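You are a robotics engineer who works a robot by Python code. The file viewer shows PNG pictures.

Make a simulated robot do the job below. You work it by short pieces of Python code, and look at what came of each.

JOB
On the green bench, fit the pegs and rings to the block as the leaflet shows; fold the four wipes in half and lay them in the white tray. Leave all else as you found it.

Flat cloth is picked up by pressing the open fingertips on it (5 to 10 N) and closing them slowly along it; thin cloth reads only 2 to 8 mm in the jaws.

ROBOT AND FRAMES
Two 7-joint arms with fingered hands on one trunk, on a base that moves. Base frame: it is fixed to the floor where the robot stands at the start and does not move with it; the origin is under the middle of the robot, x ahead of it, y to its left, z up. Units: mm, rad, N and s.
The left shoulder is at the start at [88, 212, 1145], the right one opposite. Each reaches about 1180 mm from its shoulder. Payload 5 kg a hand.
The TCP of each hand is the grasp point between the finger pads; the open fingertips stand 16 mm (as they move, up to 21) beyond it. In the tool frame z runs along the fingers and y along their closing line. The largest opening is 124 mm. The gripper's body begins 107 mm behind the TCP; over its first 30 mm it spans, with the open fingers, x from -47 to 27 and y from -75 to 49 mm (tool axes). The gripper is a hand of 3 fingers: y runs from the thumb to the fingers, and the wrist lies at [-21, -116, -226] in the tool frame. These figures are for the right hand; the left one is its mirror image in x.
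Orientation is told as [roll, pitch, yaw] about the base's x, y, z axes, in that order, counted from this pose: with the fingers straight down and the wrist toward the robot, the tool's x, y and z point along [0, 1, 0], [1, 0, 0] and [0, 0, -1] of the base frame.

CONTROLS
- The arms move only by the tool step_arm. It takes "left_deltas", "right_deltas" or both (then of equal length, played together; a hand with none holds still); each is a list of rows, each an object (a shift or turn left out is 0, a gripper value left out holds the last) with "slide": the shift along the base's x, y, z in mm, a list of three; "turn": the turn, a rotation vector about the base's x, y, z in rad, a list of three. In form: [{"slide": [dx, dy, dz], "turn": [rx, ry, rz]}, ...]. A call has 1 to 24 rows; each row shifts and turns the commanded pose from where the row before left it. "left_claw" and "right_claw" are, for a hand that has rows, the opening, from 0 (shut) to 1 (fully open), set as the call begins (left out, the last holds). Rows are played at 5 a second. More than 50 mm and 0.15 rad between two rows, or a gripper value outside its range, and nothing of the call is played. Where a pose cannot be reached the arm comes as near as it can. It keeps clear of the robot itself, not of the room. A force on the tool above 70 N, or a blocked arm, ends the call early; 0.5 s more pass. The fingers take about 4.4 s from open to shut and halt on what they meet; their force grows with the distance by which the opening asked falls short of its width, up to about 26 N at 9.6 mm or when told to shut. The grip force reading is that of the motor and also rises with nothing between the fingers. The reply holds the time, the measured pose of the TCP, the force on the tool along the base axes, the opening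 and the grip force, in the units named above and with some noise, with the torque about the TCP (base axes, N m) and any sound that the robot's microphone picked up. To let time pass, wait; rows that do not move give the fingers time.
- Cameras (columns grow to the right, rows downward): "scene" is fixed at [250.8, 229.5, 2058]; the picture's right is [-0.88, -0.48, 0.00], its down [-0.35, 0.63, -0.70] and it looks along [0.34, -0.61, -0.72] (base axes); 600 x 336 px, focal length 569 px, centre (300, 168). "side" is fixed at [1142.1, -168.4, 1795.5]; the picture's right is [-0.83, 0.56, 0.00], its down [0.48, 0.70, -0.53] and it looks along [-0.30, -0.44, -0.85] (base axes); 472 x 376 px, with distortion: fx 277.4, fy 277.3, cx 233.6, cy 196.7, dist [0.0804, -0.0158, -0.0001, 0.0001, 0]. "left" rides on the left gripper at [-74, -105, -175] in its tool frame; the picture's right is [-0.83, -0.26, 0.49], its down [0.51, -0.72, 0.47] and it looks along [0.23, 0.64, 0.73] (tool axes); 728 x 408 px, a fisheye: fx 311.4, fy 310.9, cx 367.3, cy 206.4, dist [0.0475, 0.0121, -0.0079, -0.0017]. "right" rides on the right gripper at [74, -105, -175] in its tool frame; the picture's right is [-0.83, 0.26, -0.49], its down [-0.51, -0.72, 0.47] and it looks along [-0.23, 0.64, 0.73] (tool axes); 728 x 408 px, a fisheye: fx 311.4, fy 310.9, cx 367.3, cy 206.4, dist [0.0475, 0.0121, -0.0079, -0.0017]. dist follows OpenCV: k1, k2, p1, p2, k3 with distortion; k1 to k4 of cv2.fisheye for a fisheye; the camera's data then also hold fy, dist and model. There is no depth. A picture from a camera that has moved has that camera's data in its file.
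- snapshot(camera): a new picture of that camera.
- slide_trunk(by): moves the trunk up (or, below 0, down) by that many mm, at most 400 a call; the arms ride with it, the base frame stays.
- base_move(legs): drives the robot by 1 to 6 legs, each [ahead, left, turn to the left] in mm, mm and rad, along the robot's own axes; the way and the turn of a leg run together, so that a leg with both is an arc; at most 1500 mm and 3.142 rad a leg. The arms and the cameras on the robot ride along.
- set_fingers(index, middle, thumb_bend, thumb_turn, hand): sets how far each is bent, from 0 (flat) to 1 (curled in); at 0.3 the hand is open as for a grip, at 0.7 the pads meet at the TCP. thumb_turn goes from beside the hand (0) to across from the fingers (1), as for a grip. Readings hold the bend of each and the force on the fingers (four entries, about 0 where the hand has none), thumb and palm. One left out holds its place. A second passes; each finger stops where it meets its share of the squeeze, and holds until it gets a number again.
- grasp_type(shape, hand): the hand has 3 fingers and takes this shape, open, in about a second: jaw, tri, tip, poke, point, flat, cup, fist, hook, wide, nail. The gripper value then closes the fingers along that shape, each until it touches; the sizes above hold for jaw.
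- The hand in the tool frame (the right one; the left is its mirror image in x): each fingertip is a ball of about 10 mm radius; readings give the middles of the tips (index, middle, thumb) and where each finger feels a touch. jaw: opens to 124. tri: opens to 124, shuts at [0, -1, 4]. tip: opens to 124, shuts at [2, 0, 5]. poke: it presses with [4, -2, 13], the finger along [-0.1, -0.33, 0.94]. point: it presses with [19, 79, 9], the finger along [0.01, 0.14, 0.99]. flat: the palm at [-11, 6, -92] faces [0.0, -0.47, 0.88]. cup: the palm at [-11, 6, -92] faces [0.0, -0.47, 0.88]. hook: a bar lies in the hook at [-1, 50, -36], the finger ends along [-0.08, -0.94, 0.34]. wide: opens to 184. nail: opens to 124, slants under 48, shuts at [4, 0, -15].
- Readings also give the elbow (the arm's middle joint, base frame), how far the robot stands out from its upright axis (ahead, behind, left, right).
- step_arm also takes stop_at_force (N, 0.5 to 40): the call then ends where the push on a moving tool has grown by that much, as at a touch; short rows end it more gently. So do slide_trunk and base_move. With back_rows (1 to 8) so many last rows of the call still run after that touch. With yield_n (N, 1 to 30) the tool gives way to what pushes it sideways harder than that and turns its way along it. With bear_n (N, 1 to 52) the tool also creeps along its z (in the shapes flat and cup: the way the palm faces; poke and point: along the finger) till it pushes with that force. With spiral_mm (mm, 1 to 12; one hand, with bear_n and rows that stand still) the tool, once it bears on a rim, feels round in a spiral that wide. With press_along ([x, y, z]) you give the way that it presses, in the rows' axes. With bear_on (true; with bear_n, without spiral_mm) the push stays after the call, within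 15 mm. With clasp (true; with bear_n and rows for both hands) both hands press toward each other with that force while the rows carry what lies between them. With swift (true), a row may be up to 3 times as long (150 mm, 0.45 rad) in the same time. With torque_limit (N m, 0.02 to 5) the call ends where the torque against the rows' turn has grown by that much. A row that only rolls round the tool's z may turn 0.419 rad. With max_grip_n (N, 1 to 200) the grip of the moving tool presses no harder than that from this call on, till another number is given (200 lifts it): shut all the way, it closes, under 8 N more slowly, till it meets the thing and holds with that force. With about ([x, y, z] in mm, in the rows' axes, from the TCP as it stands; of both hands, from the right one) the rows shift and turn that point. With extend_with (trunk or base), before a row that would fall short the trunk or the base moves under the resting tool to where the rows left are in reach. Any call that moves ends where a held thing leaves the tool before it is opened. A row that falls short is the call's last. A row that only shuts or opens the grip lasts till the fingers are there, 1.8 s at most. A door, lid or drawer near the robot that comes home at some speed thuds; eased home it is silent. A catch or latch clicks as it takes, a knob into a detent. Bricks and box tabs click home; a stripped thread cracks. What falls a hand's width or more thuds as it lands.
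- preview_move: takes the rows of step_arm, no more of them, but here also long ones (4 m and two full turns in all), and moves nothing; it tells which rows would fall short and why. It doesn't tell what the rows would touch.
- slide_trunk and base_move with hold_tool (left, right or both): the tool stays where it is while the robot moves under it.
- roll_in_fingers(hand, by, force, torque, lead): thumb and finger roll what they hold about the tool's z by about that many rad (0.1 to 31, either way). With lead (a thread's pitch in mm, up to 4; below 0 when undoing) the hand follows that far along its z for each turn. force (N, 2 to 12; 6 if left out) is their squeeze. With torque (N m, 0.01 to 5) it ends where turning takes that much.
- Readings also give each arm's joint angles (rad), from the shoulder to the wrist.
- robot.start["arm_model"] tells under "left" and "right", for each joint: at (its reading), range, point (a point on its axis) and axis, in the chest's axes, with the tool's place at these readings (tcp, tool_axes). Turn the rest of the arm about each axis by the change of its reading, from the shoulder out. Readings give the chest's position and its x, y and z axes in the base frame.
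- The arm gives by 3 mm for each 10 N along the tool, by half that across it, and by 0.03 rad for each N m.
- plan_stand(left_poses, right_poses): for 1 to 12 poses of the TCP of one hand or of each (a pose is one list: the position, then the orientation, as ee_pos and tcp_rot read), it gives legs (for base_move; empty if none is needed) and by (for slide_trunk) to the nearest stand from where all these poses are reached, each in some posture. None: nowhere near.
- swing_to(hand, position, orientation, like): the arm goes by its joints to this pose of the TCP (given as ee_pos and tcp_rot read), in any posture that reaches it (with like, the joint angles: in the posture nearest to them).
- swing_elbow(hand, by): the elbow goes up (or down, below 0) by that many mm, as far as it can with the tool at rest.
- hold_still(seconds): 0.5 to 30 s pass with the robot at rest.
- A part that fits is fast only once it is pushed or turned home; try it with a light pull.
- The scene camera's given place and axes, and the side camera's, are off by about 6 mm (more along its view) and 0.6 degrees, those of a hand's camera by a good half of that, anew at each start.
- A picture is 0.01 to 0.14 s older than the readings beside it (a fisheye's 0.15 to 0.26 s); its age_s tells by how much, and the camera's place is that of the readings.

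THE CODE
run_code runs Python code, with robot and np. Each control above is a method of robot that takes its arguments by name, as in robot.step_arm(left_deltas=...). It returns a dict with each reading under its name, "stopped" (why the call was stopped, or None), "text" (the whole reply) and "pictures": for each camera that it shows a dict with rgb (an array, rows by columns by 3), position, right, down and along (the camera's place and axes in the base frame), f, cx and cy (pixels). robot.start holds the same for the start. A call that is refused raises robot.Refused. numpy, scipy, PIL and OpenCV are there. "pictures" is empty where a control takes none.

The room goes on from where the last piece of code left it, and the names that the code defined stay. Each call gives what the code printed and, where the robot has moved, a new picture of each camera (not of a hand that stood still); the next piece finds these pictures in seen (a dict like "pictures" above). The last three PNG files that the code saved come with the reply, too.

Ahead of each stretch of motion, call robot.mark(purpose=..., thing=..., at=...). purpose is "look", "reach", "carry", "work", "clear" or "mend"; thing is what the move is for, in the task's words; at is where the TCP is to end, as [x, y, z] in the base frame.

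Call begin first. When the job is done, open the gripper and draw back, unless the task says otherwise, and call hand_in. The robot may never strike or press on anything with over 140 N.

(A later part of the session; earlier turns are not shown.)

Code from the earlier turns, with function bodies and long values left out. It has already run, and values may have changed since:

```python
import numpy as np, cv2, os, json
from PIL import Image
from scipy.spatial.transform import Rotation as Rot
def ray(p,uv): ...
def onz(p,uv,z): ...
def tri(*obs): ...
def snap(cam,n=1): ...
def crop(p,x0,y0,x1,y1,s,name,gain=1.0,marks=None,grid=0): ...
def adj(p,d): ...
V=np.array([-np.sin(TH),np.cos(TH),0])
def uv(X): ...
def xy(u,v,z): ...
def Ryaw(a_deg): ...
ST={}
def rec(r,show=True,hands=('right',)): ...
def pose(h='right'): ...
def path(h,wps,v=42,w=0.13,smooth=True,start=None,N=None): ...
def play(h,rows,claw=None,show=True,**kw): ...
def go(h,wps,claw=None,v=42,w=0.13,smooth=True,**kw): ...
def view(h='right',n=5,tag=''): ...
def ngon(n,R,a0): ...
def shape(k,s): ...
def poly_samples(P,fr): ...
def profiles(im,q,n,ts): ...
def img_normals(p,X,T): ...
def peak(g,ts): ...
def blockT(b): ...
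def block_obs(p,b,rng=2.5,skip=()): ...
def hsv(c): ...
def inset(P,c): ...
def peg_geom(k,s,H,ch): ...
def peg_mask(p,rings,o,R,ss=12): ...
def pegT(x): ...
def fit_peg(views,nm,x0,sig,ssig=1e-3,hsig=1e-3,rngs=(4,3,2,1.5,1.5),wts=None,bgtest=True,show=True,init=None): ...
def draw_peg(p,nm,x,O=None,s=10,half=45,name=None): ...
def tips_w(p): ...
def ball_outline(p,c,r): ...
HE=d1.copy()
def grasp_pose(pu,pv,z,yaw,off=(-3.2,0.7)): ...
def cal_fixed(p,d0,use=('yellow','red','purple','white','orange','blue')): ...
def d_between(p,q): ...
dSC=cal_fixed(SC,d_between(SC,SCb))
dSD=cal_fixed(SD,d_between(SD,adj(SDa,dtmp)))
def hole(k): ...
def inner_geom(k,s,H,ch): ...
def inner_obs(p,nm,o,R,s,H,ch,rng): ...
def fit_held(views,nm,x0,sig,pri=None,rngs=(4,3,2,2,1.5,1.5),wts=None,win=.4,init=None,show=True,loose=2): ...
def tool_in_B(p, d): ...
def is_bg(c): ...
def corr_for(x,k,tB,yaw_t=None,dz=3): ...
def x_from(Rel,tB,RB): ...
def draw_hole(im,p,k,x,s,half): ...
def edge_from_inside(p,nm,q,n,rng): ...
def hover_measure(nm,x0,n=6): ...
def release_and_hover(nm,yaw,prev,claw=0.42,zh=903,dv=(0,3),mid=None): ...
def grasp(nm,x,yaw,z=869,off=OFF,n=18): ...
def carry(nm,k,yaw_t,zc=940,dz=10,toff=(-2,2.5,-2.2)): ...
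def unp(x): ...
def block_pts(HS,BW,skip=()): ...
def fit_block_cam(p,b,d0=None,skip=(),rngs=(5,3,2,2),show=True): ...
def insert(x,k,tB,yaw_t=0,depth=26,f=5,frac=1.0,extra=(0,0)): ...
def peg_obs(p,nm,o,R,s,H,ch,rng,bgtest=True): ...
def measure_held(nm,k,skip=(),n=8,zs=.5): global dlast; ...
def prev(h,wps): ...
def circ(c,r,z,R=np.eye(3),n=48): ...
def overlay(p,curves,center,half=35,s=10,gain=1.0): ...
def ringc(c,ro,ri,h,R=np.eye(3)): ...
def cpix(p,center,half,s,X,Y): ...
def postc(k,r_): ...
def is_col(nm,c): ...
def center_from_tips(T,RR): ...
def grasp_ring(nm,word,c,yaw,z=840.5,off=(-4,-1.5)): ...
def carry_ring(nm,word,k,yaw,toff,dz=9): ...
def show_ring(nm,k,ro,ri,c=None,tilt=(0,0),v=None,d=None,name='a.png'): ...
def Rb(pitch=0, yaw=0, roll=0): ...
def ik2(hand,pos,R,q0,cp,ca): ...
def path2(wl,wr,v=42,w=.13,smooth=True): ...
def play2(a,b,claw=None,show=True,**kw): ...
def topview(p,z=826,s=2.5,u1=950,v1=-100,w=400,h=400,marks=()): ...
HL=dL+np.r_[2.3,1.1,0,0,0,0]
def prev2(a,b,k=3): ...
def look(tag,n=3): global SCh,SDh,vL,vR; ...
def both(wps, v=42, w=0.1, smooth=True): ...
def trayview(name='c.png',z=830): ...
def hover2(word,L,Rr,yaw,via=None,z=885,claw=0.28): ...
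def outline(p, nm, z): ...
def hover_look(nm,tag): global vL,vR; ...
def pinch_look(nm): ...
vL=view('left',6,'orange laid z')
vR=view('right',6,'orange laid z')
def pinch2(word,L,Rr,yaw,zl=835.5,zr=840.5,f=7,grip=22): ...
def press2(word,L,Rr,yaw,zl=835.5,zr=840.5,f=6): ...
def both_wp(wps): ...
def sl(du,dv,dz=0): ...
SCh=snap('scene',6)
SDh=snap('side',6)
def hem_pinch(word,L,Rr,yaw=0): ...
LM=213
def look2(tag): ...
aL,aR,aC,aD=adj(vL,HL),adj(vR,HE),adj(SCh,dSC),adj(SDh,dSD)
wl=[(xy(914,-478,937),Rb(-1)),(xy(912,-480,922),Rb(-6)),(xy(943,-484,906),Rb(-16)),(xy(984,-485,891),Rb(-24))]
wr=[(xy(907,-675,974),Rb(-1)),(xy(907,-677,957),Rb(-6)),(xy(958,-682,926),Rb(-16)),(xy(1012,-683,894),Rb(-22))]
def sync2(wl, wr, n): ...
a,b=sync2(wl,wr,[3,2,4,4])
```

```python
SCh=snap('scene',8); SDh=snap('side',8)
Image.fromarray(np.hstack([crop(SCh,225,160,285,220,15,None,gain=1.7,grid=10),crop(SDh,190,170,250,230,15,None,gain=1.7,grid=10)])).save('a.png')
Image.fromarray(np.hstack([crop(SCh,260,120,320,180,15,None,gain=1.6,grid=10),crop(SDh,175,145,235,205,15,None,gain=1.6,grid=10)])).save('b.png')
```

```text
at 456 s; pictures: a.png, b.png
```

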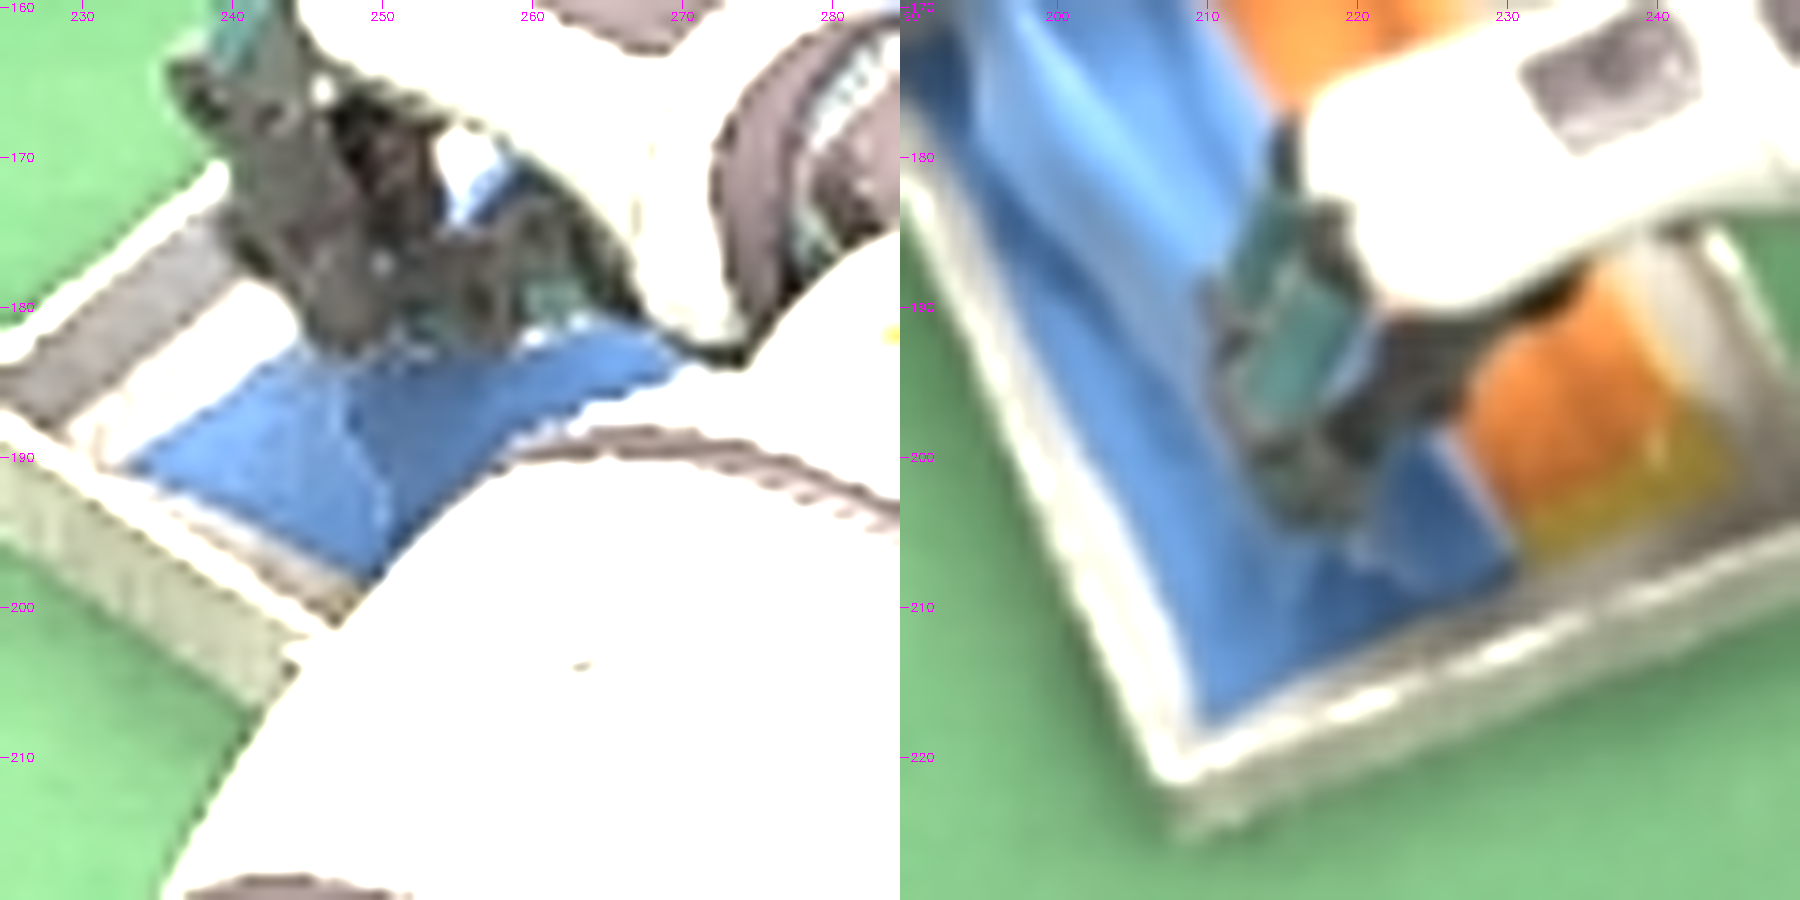

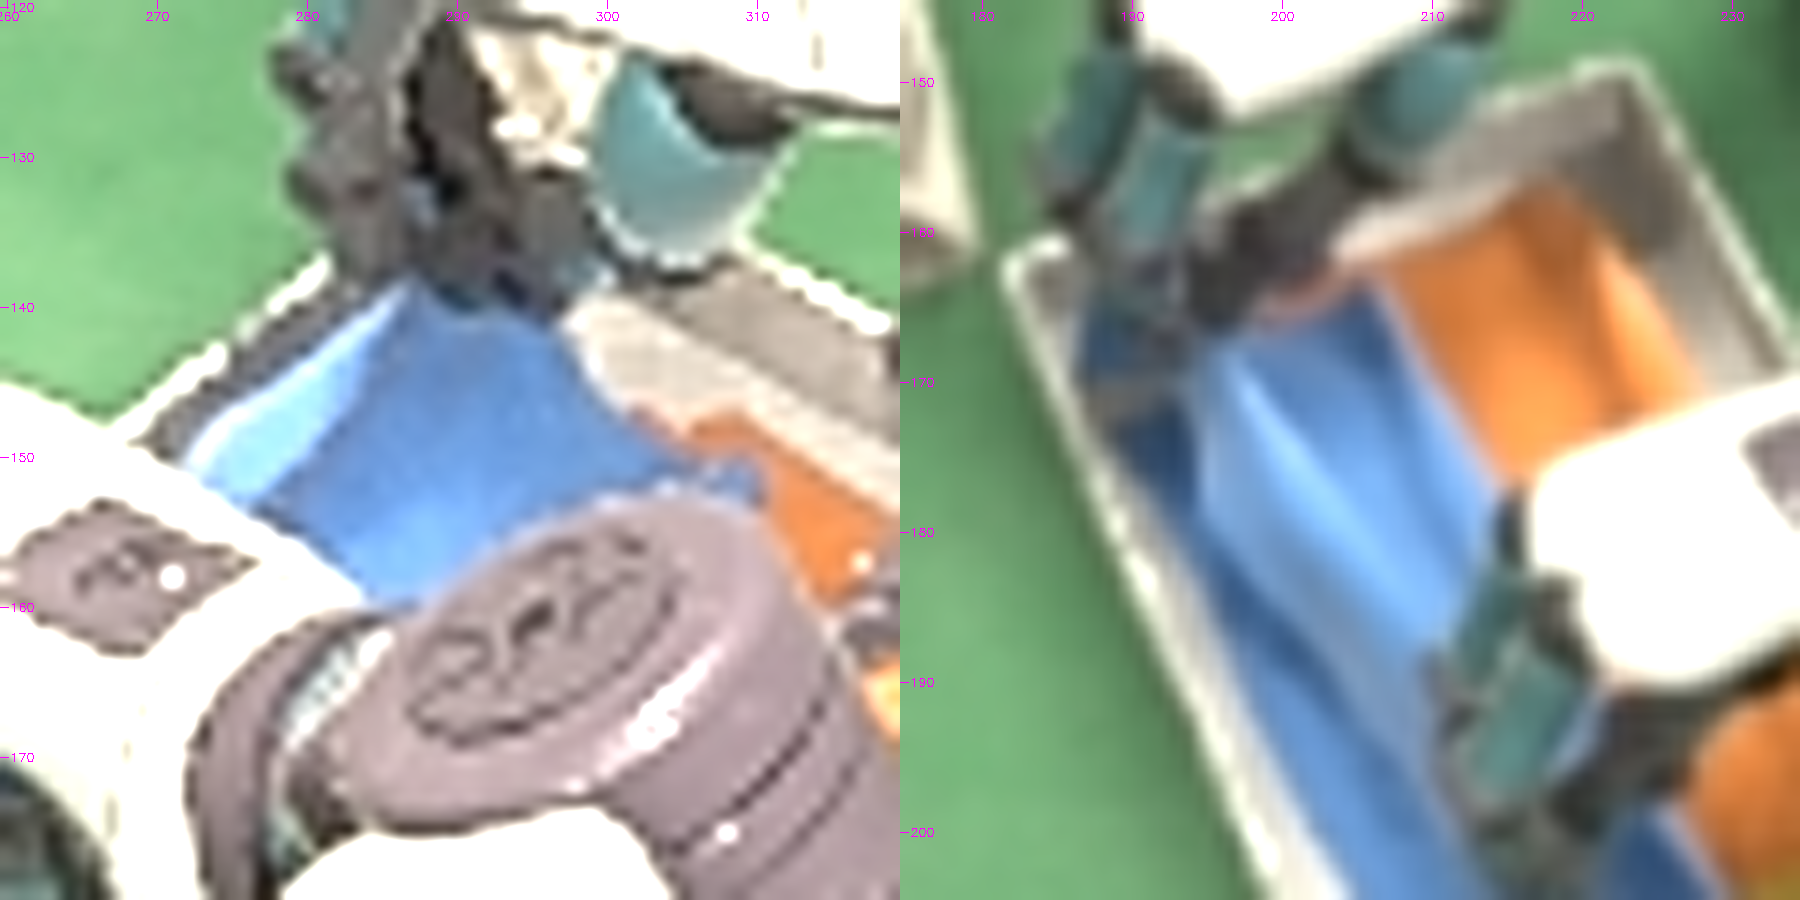

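```python
aL,aR,aC,aD=adj(vL,HL),adj(vR,HE),adj(SCh,dSC),adj(SDh,dSD)
for z in (838,850,860,870): print(z,'side flap corner',uv(onz(aD,(215,210),z)).round(0),'mid hem',uv(onz(aD,(195,180),z)).round(0),uv(onz(aD,(206,193),z)).round(0),'scene',uv(onz(aC,(246.5,188),z)).round(0),uv(onz(aC,(250,194),z)).round(0))
X,e=tri((aC,(232,190.5)),(aD,(210,218))); print('first hem left',uv(X).round(1),e)
X,e=tri((aC,(246.5,188)),(aD,(215,210))); print('flap?',uv(X).round(1),e)
X,e=tri((aC,(246.5,188)),(aD,(219.5,206.5))); print('edge?',uv(X).round(1),e)
X,e=tri((aC,(250,194)),(aD,(224,209))); print('edge2?',uv(X).round(1),e)
X,e=tri((aC,(272,150)),(aD,(195,180))); print('mid hem',uv(X).round(1),e)
print(np.round(uv(np.array(ST['left_fingertips'])) if False else ST['left_fingertips'],1),ST['right_fingertips'])
Image.fromarray(np.hstack([crop(vL,340,230,440,380,6,None,gain=1.6,grid=10),crop(vR,10,110,140,260,6,None,gain=1.6,grid=10)])).save('a.png')
```

```text
838 side flap corner [[1009. -474.  838.]] mid hem [[1033. -645.  838.]] [[1013. -564.  838.]] scene [[1012. -478.  838.]] [[ 989. -467.  838.]]
850 side flap corner [[1011. -467.  850.]] mid hem [[1034. -637.  850.]] [[1015. -556.  850.]] scene [[1004. -470.  850.]] [[ 981. -460.  850.]]
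860 side flap corner [[1013. -462.  860.]] mid hem [[1035. -629.  860.]] [[1017. -550.  860.]] scene [[ 997. -464.  860.]] [[ 975. -454.  860.]]
870 side flap corner [[1014. -456.  870.]] mid hem [[1037. -622.  870.]] [[1018. -543.  870.]] scene [[ 991. -458.  870.]] [[ 968. -448.  870.]]
first hem left [1040.2 -448.8  834.3] [1.5, 1.5]
flap? [1009.5 -474.   841.1] [1.7, 1.7]
edge? [ 992.4 -461.6  868.5] [2.3, 2.3]
edge2? [ 977.7 -455.6  854.9] [1.2, 1.2]
mid hem [1036.7 -620.   869.2] [2.0, 2.0]
[[-8.1 11.   3.5]
 [15.5  3.   4.2]
 [-2.4 -7.   1.8]] [[9.5, 14.4, 4.2], [-15.4, 4.7, 2.6], [0.0, -1.0, 1.1]]
at 456 s; pictures: a.png
```

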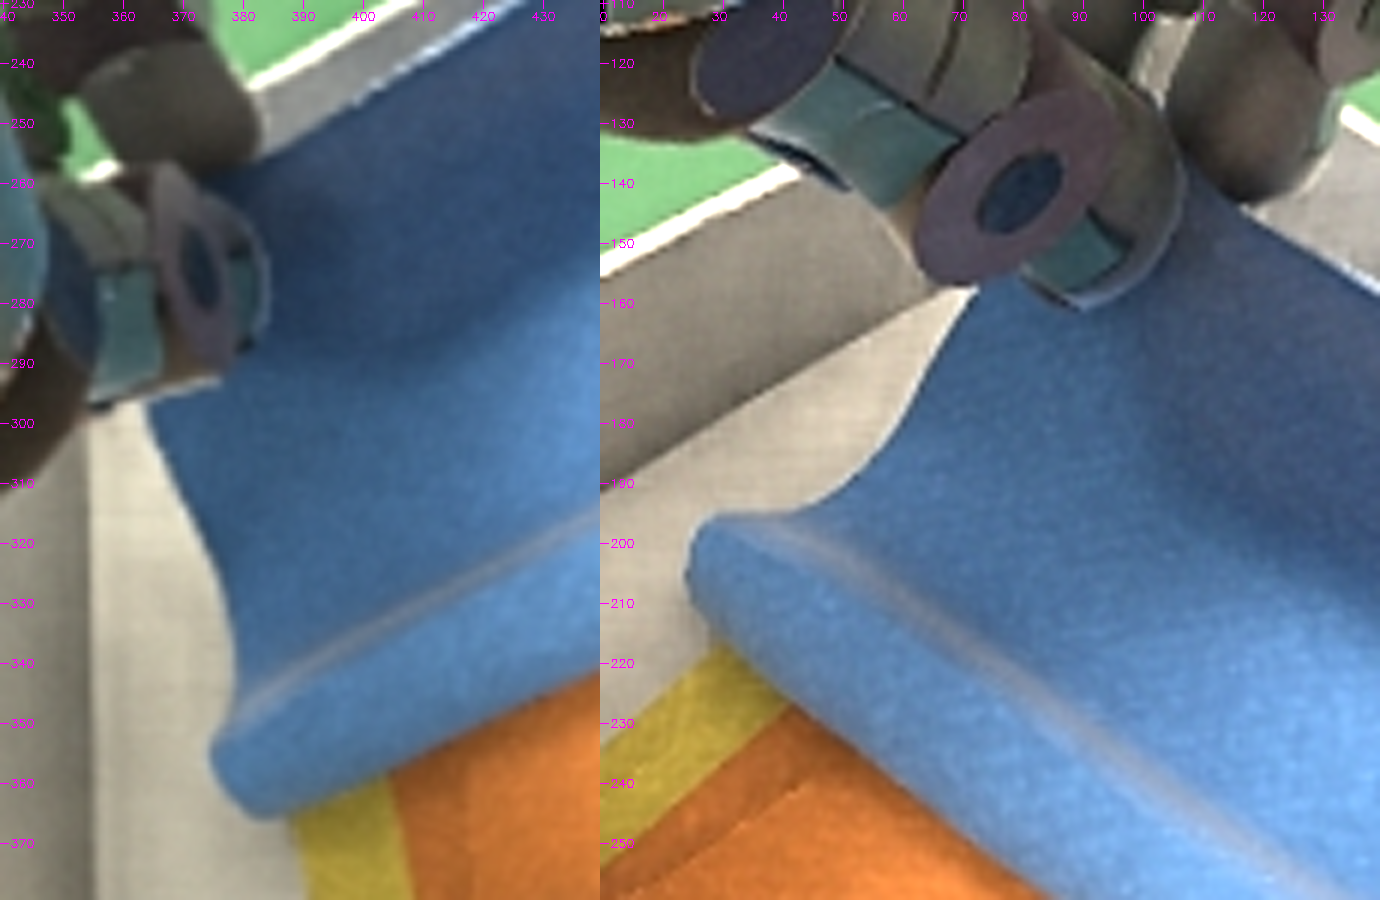

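```python
robot.mark(purpose='mend',thing='blue wipe',at=list(xy(920,-682,932)))
wl=[(xy(950,-484,912),Rb(-20)),(xy(918,-484,908),Rb(-15)),(xy(916,-484,896),Rb(-15))]
wr=[(xy(960,-682,952),Rb(-16)),(xy(918,-681,952),Rb(-10)),(xy(918,-681,932),Rb(-10))]
a,b=sync2(wl,wr,[4,3,3]); prev2(a,b)
r=play2(a,b)
look2('lay blue4')
```

```text
12 every row is in reach
left fingertips at the last pose, as now bent (base frame): [[816.0, -659.0, 896.0], [813.0, -635.0, 893.0], [801.0, -650.0, 893.0]]
right fingertips at the last pose, as now bent (base frame): [[787.0, -837.0, 930.0], [773.0, -860.0, 931.0], [769.0, -845.0, 931.0]]
t 459.7 stopped None
  left uvz [ 916.5 -483.8  896.8] rpy [  0.  -15.4  -0.2] F [-1.0, -2.2, 1.7] w 1.2 g 21.8 elb [ 662.  -29. 1041.]
  right uvz [ 918.4 -681.3  931.1] rpy [ -0.2 -10.2   0.1] F [0.2, 2.0, -0.3] w 3.6 g 22.0 elb [ 392. -941. 1108.]
at 464 s; pictures: scene, right, left, side, b.png, a.png, c.png
```

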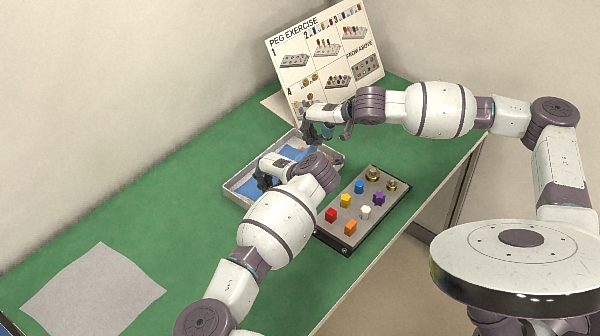

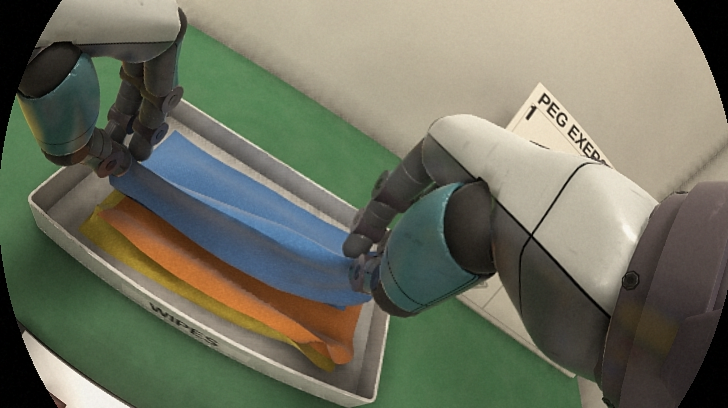

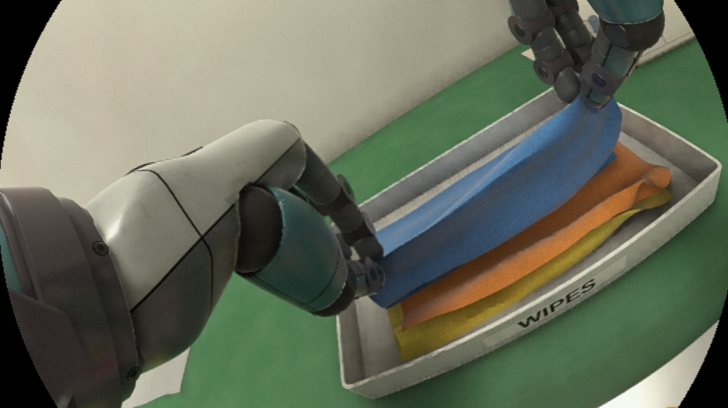

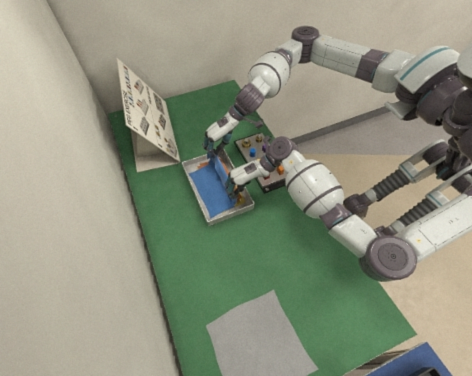

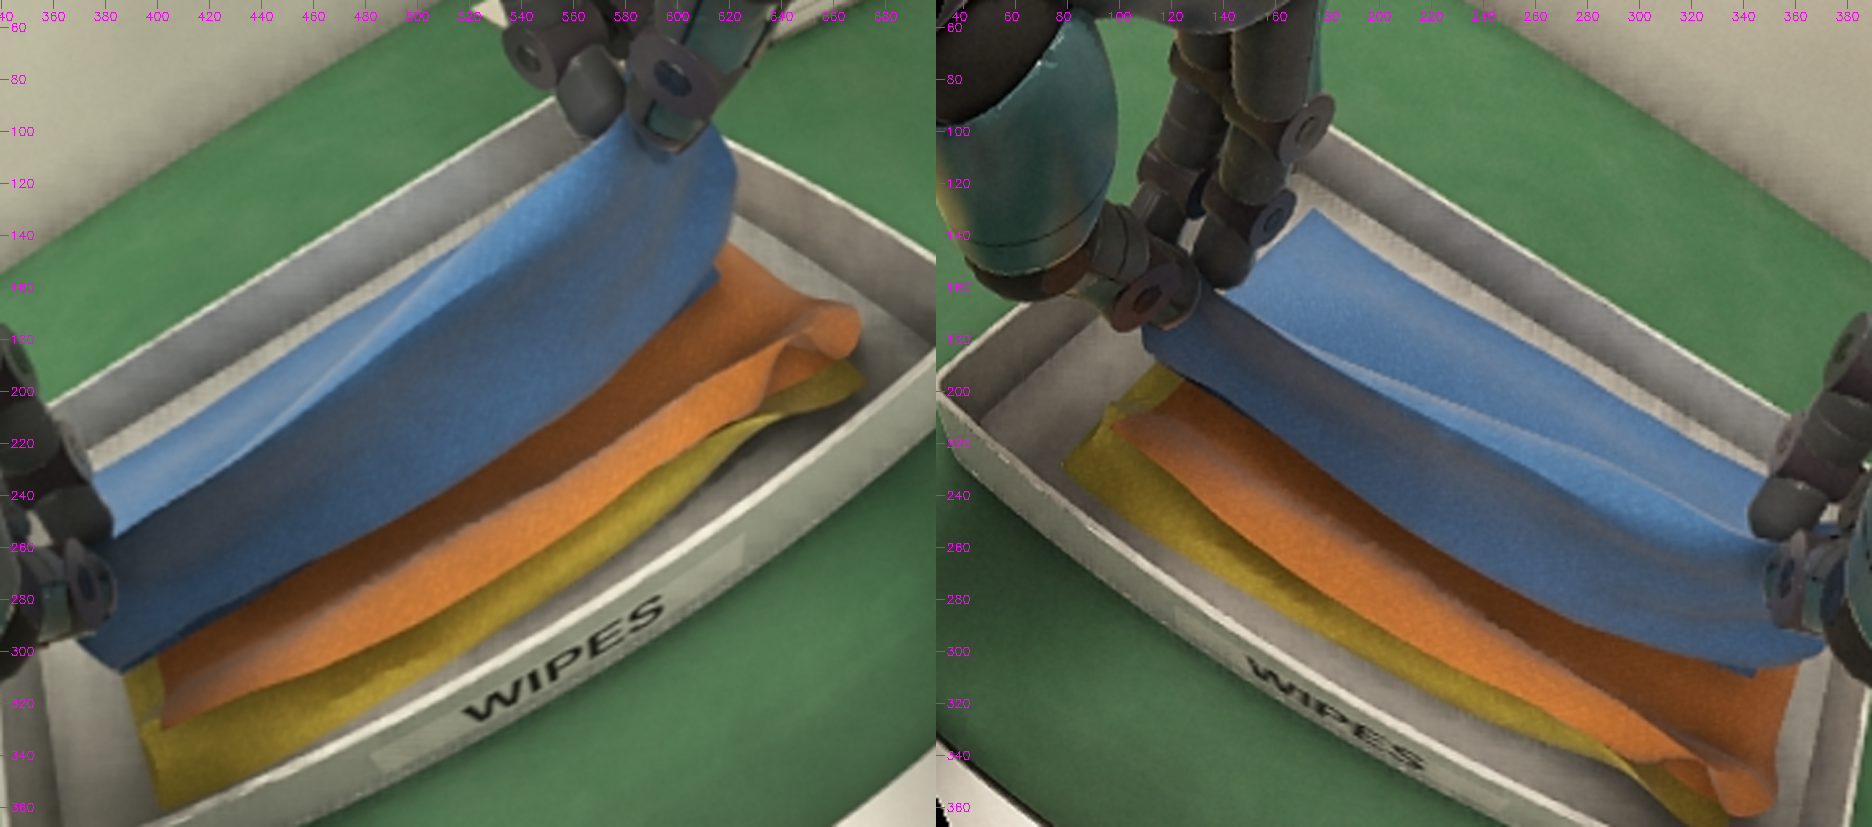

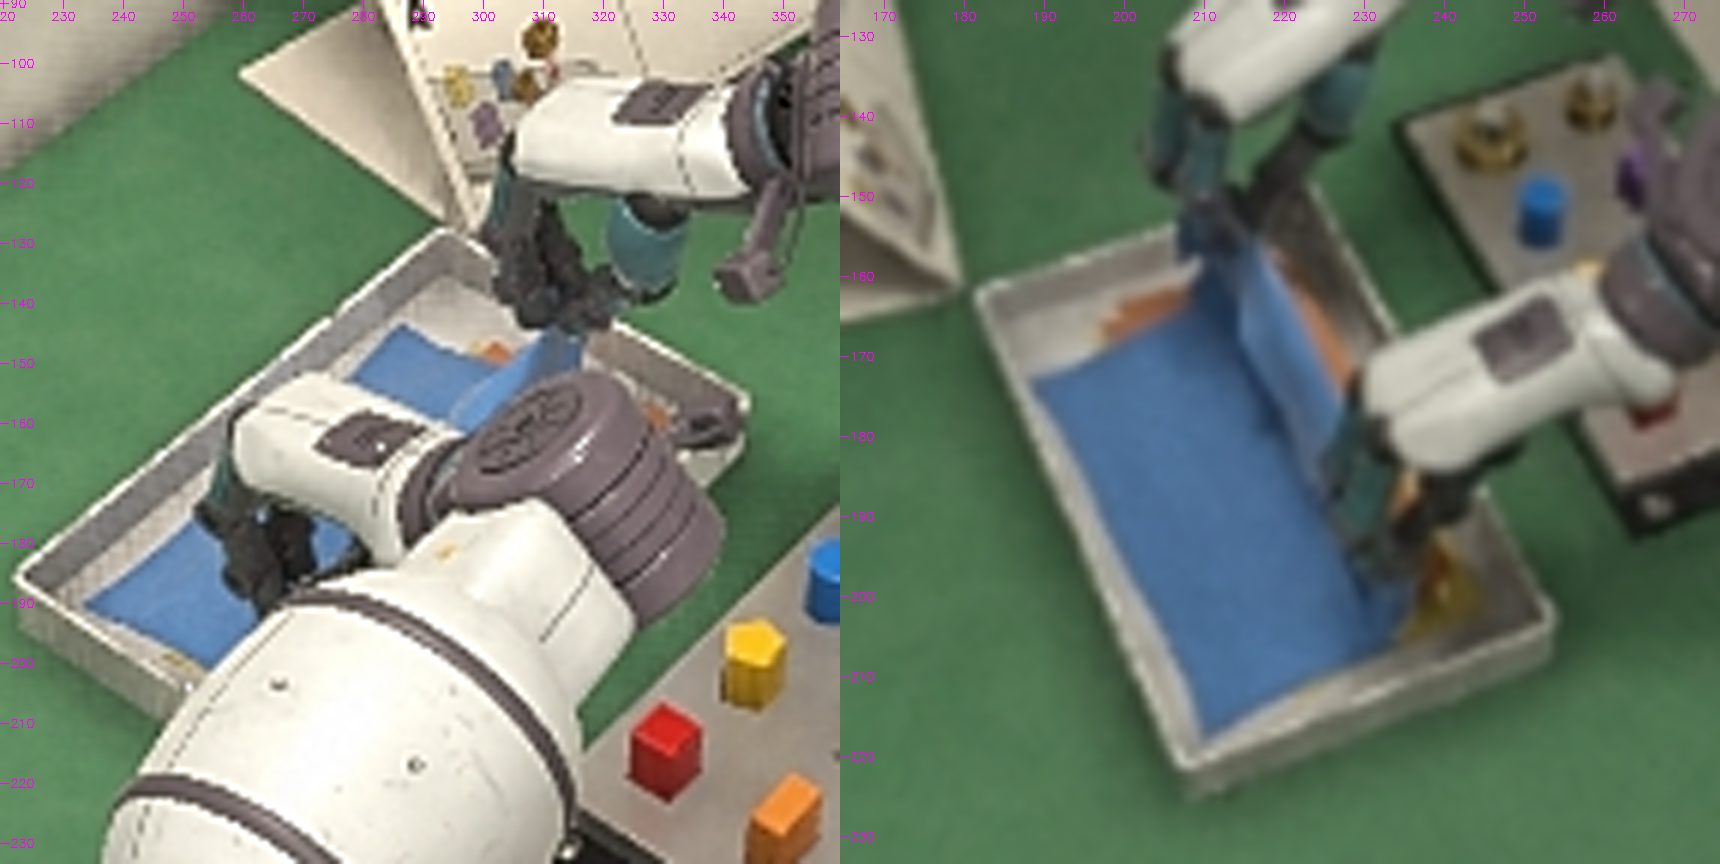

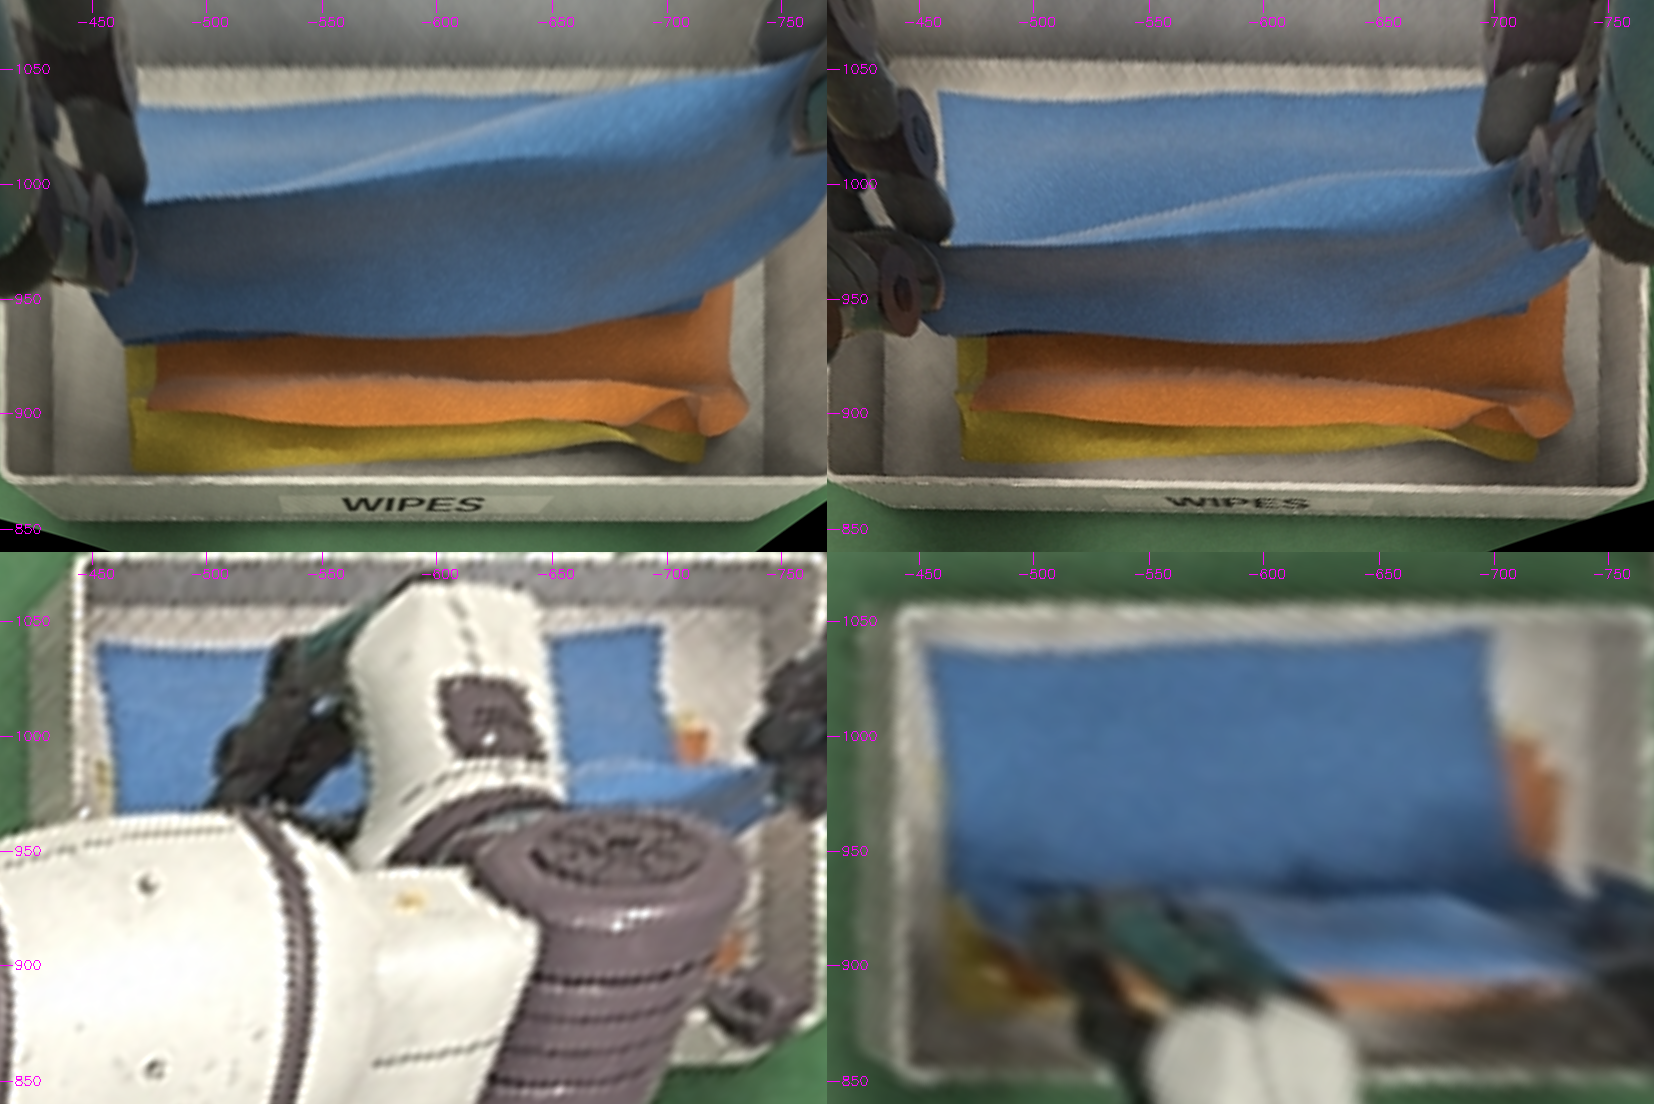

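```python
from scipy.optimize import minimize
import io
def elastica(L,hand,pitch,th0,c=13.,hem=1041.,zf=838.,N=45):
    ds=L/N
    # node 0 = first hem; angles from +u axis
    a_end=np.radians(90-pitch)   # direction into the grip (up and back for negative pitch)
    def f(th):
        x=hem+np.r_[0,np.cumsum(np.cos(th))]*ds; z=zf+np.r_[0,np.cumsum(np.sin(th))]*ds
        d=np.diff(th); E=.5*c**3*np.sum(d**2)/ds+ds*np.sum(z-zf); g=np.zeros(N)
        g[1:]+=c**3*d/ds; g[:-1]-=c**3*d/ds
        ke=.15*c**3/ds; E+=.5*ke*(th[-1]-a_end)**2; g[-1]+=ke*(th[-1]-a_end)
        gz=np.full(N+1,ds); gx=np.zeros(N+1)
        pen=np.minimum(z-zf,0); E+=.5*60*np.sum(pen**2); gz+=60*pen
        ex,ez=x[-1]-hand[0],z[-1]-hand[1]; E+=.5*200*(ex*ex+ez*ez); gx[-1]+=200*ex; gz[-1]+=200*ez
        Sx=np.cumsum(gx[::-1])[::-1][1:]; Sz=np.cumsum(gz[::-1])[::-1][1:]
        g+=ds*(-np.sin(th)*Sx+np.cos(th)*Sz)
        return E,g
    r=minimize(f,th0,jac=True,method='L-BFGS-B',options=dict(maxiter=4000,ftol=1e-13,gtol=1e-6)); th=r.x
    return th,hem+np.r_[0,np.cumsum(np.cos(th))]*ds,zf+np.r_[0,np.cumsum(np.sin(th))]*ds
def runpath(L,pts,c=13.,hem=1041.,N=45,draw=None,col=(0,0,255)):
    th=np.r_[np.full(N//2,np.pi),np.full(N-N//2,np.pi/2)]; out=None; P=[]
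    for p,q in zip(pts[:-1],pts[1:]):
        n=int(np.ceil(np.hypot(q[0]-p[0],q[1]-p[1])/4)); P+=[np.array(p)+(np.array(q)-np.array(p))*k/n for k in range(n)]
    P.append(np.array(pts[-1],float))
    for k,(u,z,pi) in enumerate(P):
        ex=(u-8*np.sin(np.radians(pi)),z-8*np.cos(np.radians(pi)))
        th,x,zz=elastica(L,ex,pi,th,c,hem,N=N); ia=np.argmin(x); s=np.arange(N+1)*L/N
        if draw is not None and k%3==0: cv2.polylines(draw,[np.c_[(x-880)*4,(1000-zz)*4].astype(np.int32)],False,col,1)
        top=np.arange(N+1)>ia+3
        if ia<N-6 and zz[top].min()<841:
            it=np.where(top)[0][np.argmin(zz[top])]; sc=(s[it]+(hem-x[it]))/2
            if draw is not None: cv2.polylines(draw,[np.c_[(x-880)*4,(1000-zz)*4].astype(np.int32)],False,(255,0,0),2)
            return 'lock at hand (%.0f,%.0f) crease s=%.0f apex %.0f'%(u,z,sc,x.min())
    return 'no lock; apex %.0f, s at apex %.0f, lowest top %.0f'%(x.min(),s[ia],zz[top].min() if top.any() else 0)
for c in (10,13,16):
    print(c,'R before',runpath(227,[(907,974,-1),(907,957,-6),(958,926,-16),(1012,894,-22)],c,hem=1045))
    print(c,'L before',runpath(186,[(914,939,-1),(912,924,-6),(943,908,-16),(984,893,-24)],c,hem=1040))
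    print(c,'R now',runpath(227,[(918,952,-10),(918,931,-10)],c,hem=1045),' L now',runpath(186,[(918,910,-15),(916,899,-15)],c,hem=1040))
```

```text
10 R before lock at hand (965,922) crease s=117 apex 931
10 L before lock at hand (973,897) crease s=102 apex 942
10 R now no lock; apex 902, s at apex 151, lowest top 868  L now no lock; apex 905, s at apex 141, lowest top 863
13 R before lock at hand (975,916) crease s=118 apex 930
13 L before no lock; apex 940, s at apex 103, lowest top 844
13 R now no lock; apex 900, s at apex 151, lowest top 869  L now no lock; apex 904, s at apex 145, lowest top 868
16 R before lock at hand (988,908) crease s=113 apex 937
16 L before no lock; apex 933, s at apex 112, lowest top 855
16 R now no lock; apex 899, s at apex 156, lowest top 874  L now no lock; apex 904, s at apex 145, lowest top 868
at 464 s; pictures: none, as the robot has not moved
```

```python
aL,aR,aC,aD=adj(vL,HL),adj(vR,HE),adj(SCh,dSC),adj(SDh,dSD)
def onv(p,px,v):
    d=ray(p,px); o=np.array(p['position']); t=(v-o@V)/(d@V); return uv(o+d*t[:,None])
for nm,pl,pr in (('left kink',(386,308),(112,185)),('right bulge',(622,117),(370,298)),('right kink',(615,157),(344,310)),('right kink2',(612,151),(340,306))):
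    X,e=tri((aL,pl),(aR,pr)); print(nm,uv(X).round(1),e)
print(onv(aL,[(610,97),(619,108),(622,117),(621,135),(616,147),(612,151),(615,157)],-708).round(0))
print(onv(aR,[(110,170),(108,178),(112,185),(120,189)],-462).round(0))
Image.fromarray(np.hstack([crop(vL,570,70,680,200,7,None,gain=1.5,grid=10),crop(vR,80,120,190,250,7,None,gain=1.5,grid=10)])).save('a.png')
```

```text
left kink [ 937.3 -459.1  820.5] [2.6, 2.6]
right bulge [ 945.4 -722.5  864.4] [1.2, 1.2]
right kink [ 954.1 -719.6  815.4] [0.9, 0.9]
right kink2 [ 939.9 -704.4  841.1] [0.6, 0.6]
[[ 939. -708.  894.]
 [ 930. -708.  887.]
 [ 928. -708.  880.]
 [ 931. -708.  861.]
 [ 939. -708.  844.]
 [ 945. -708.  836.]
 [ 942. -708.  831.]]
[[ 933. -462.  852.]
 [ 929. -462.  844.]
 [ 934. -462.  830.]
 [ 945. -462.  814.]]
at 464 s; pictures: a.png
```

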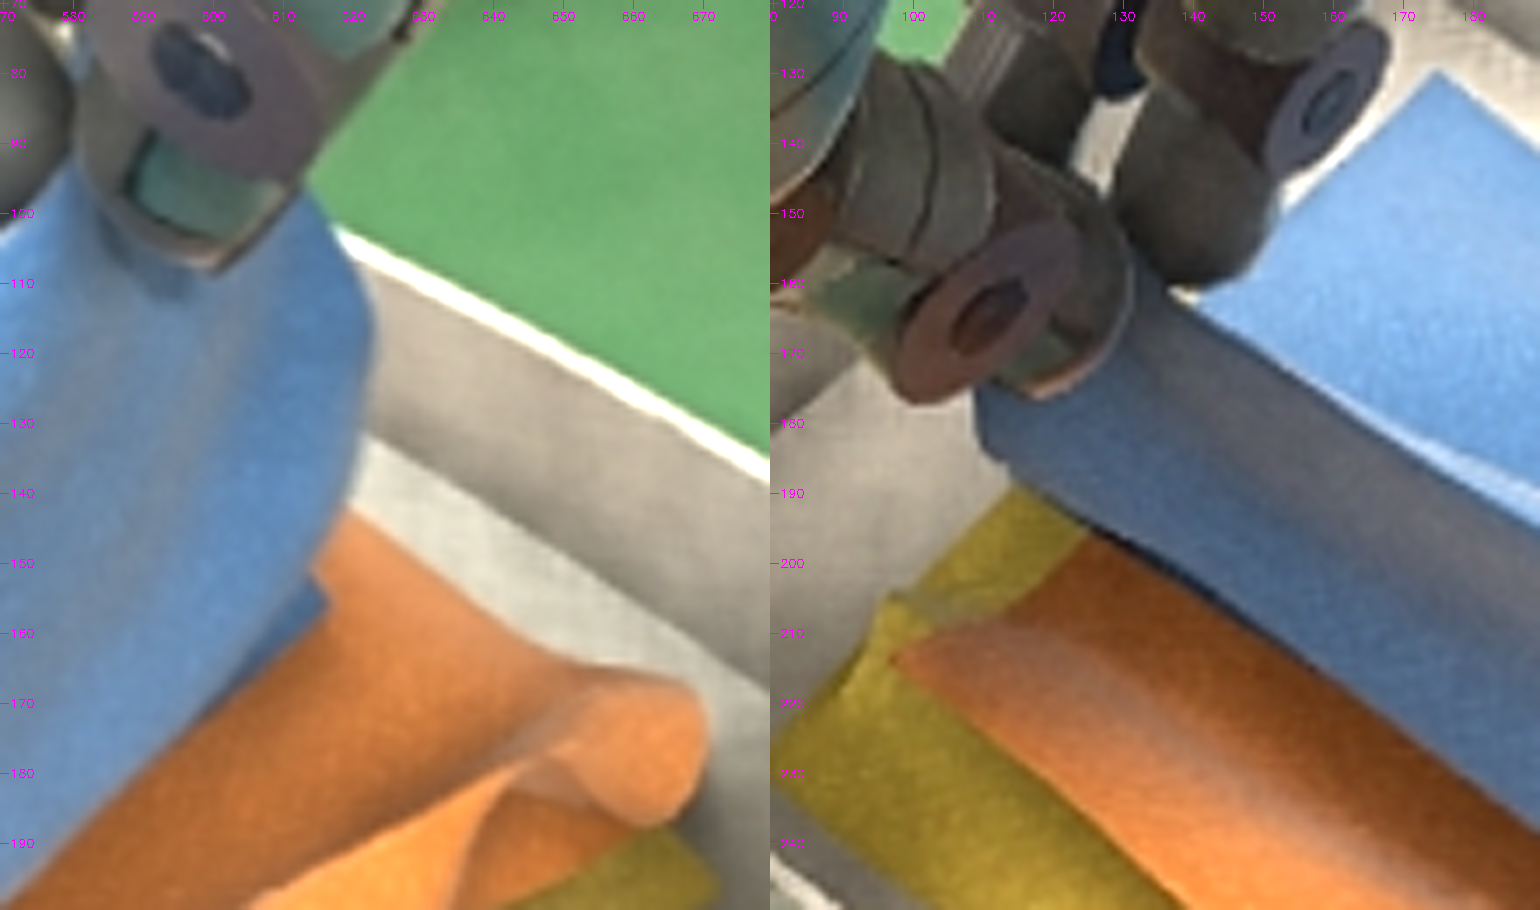

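```python
robot.mark(purpose='mend',thing='blue wipe',at=list(xy(884,-682,912)))
wl=[(xy(884,-484,905),Rb(-8)),(xy(886,-484,889),Rb(-8))]
wr=[(xy(879,-682,934),Rb(-4)),(xy(882,-682,914),Rb(-4))]
a,b=sync2(wl,wr,[4,3]); prev2(a,b)
r=play2(a,b)
look2('lay blue5')
```

```text
9 every row is in reach
left fingertips at the last pose, as now bent (base frame): [[786.0, -654.0, 887.0], [783.0, -630.0, 885.0], [771.0, -645.0, 886.0]]
right fingertips at the last pose, as now bent (base frame): [[752.0, -831.0, 911.0], [738.0, -854.0, 913.0], [733.0, -839.0, 914.0]]
t 467.7 stopped None
  left uvz [ 885.6 -484.   888.7] rpy [ 0.2 -7.9  0.1] F [-0.6, -1.3, 1.9] w 1.2 g 21.7 elb [ 661.  -32. 1037.]
  right uvz [ 881.8 -681.6  913.7] rpy [ 0.1 -4.2 -0. ] F [-0.2, 1.6, -0.1] w 3.6 g 22.1 elb [ 379. -946. 1110.]
at 468 s; pictures: scene, right, left, side, b.png, a.png, c.png
```

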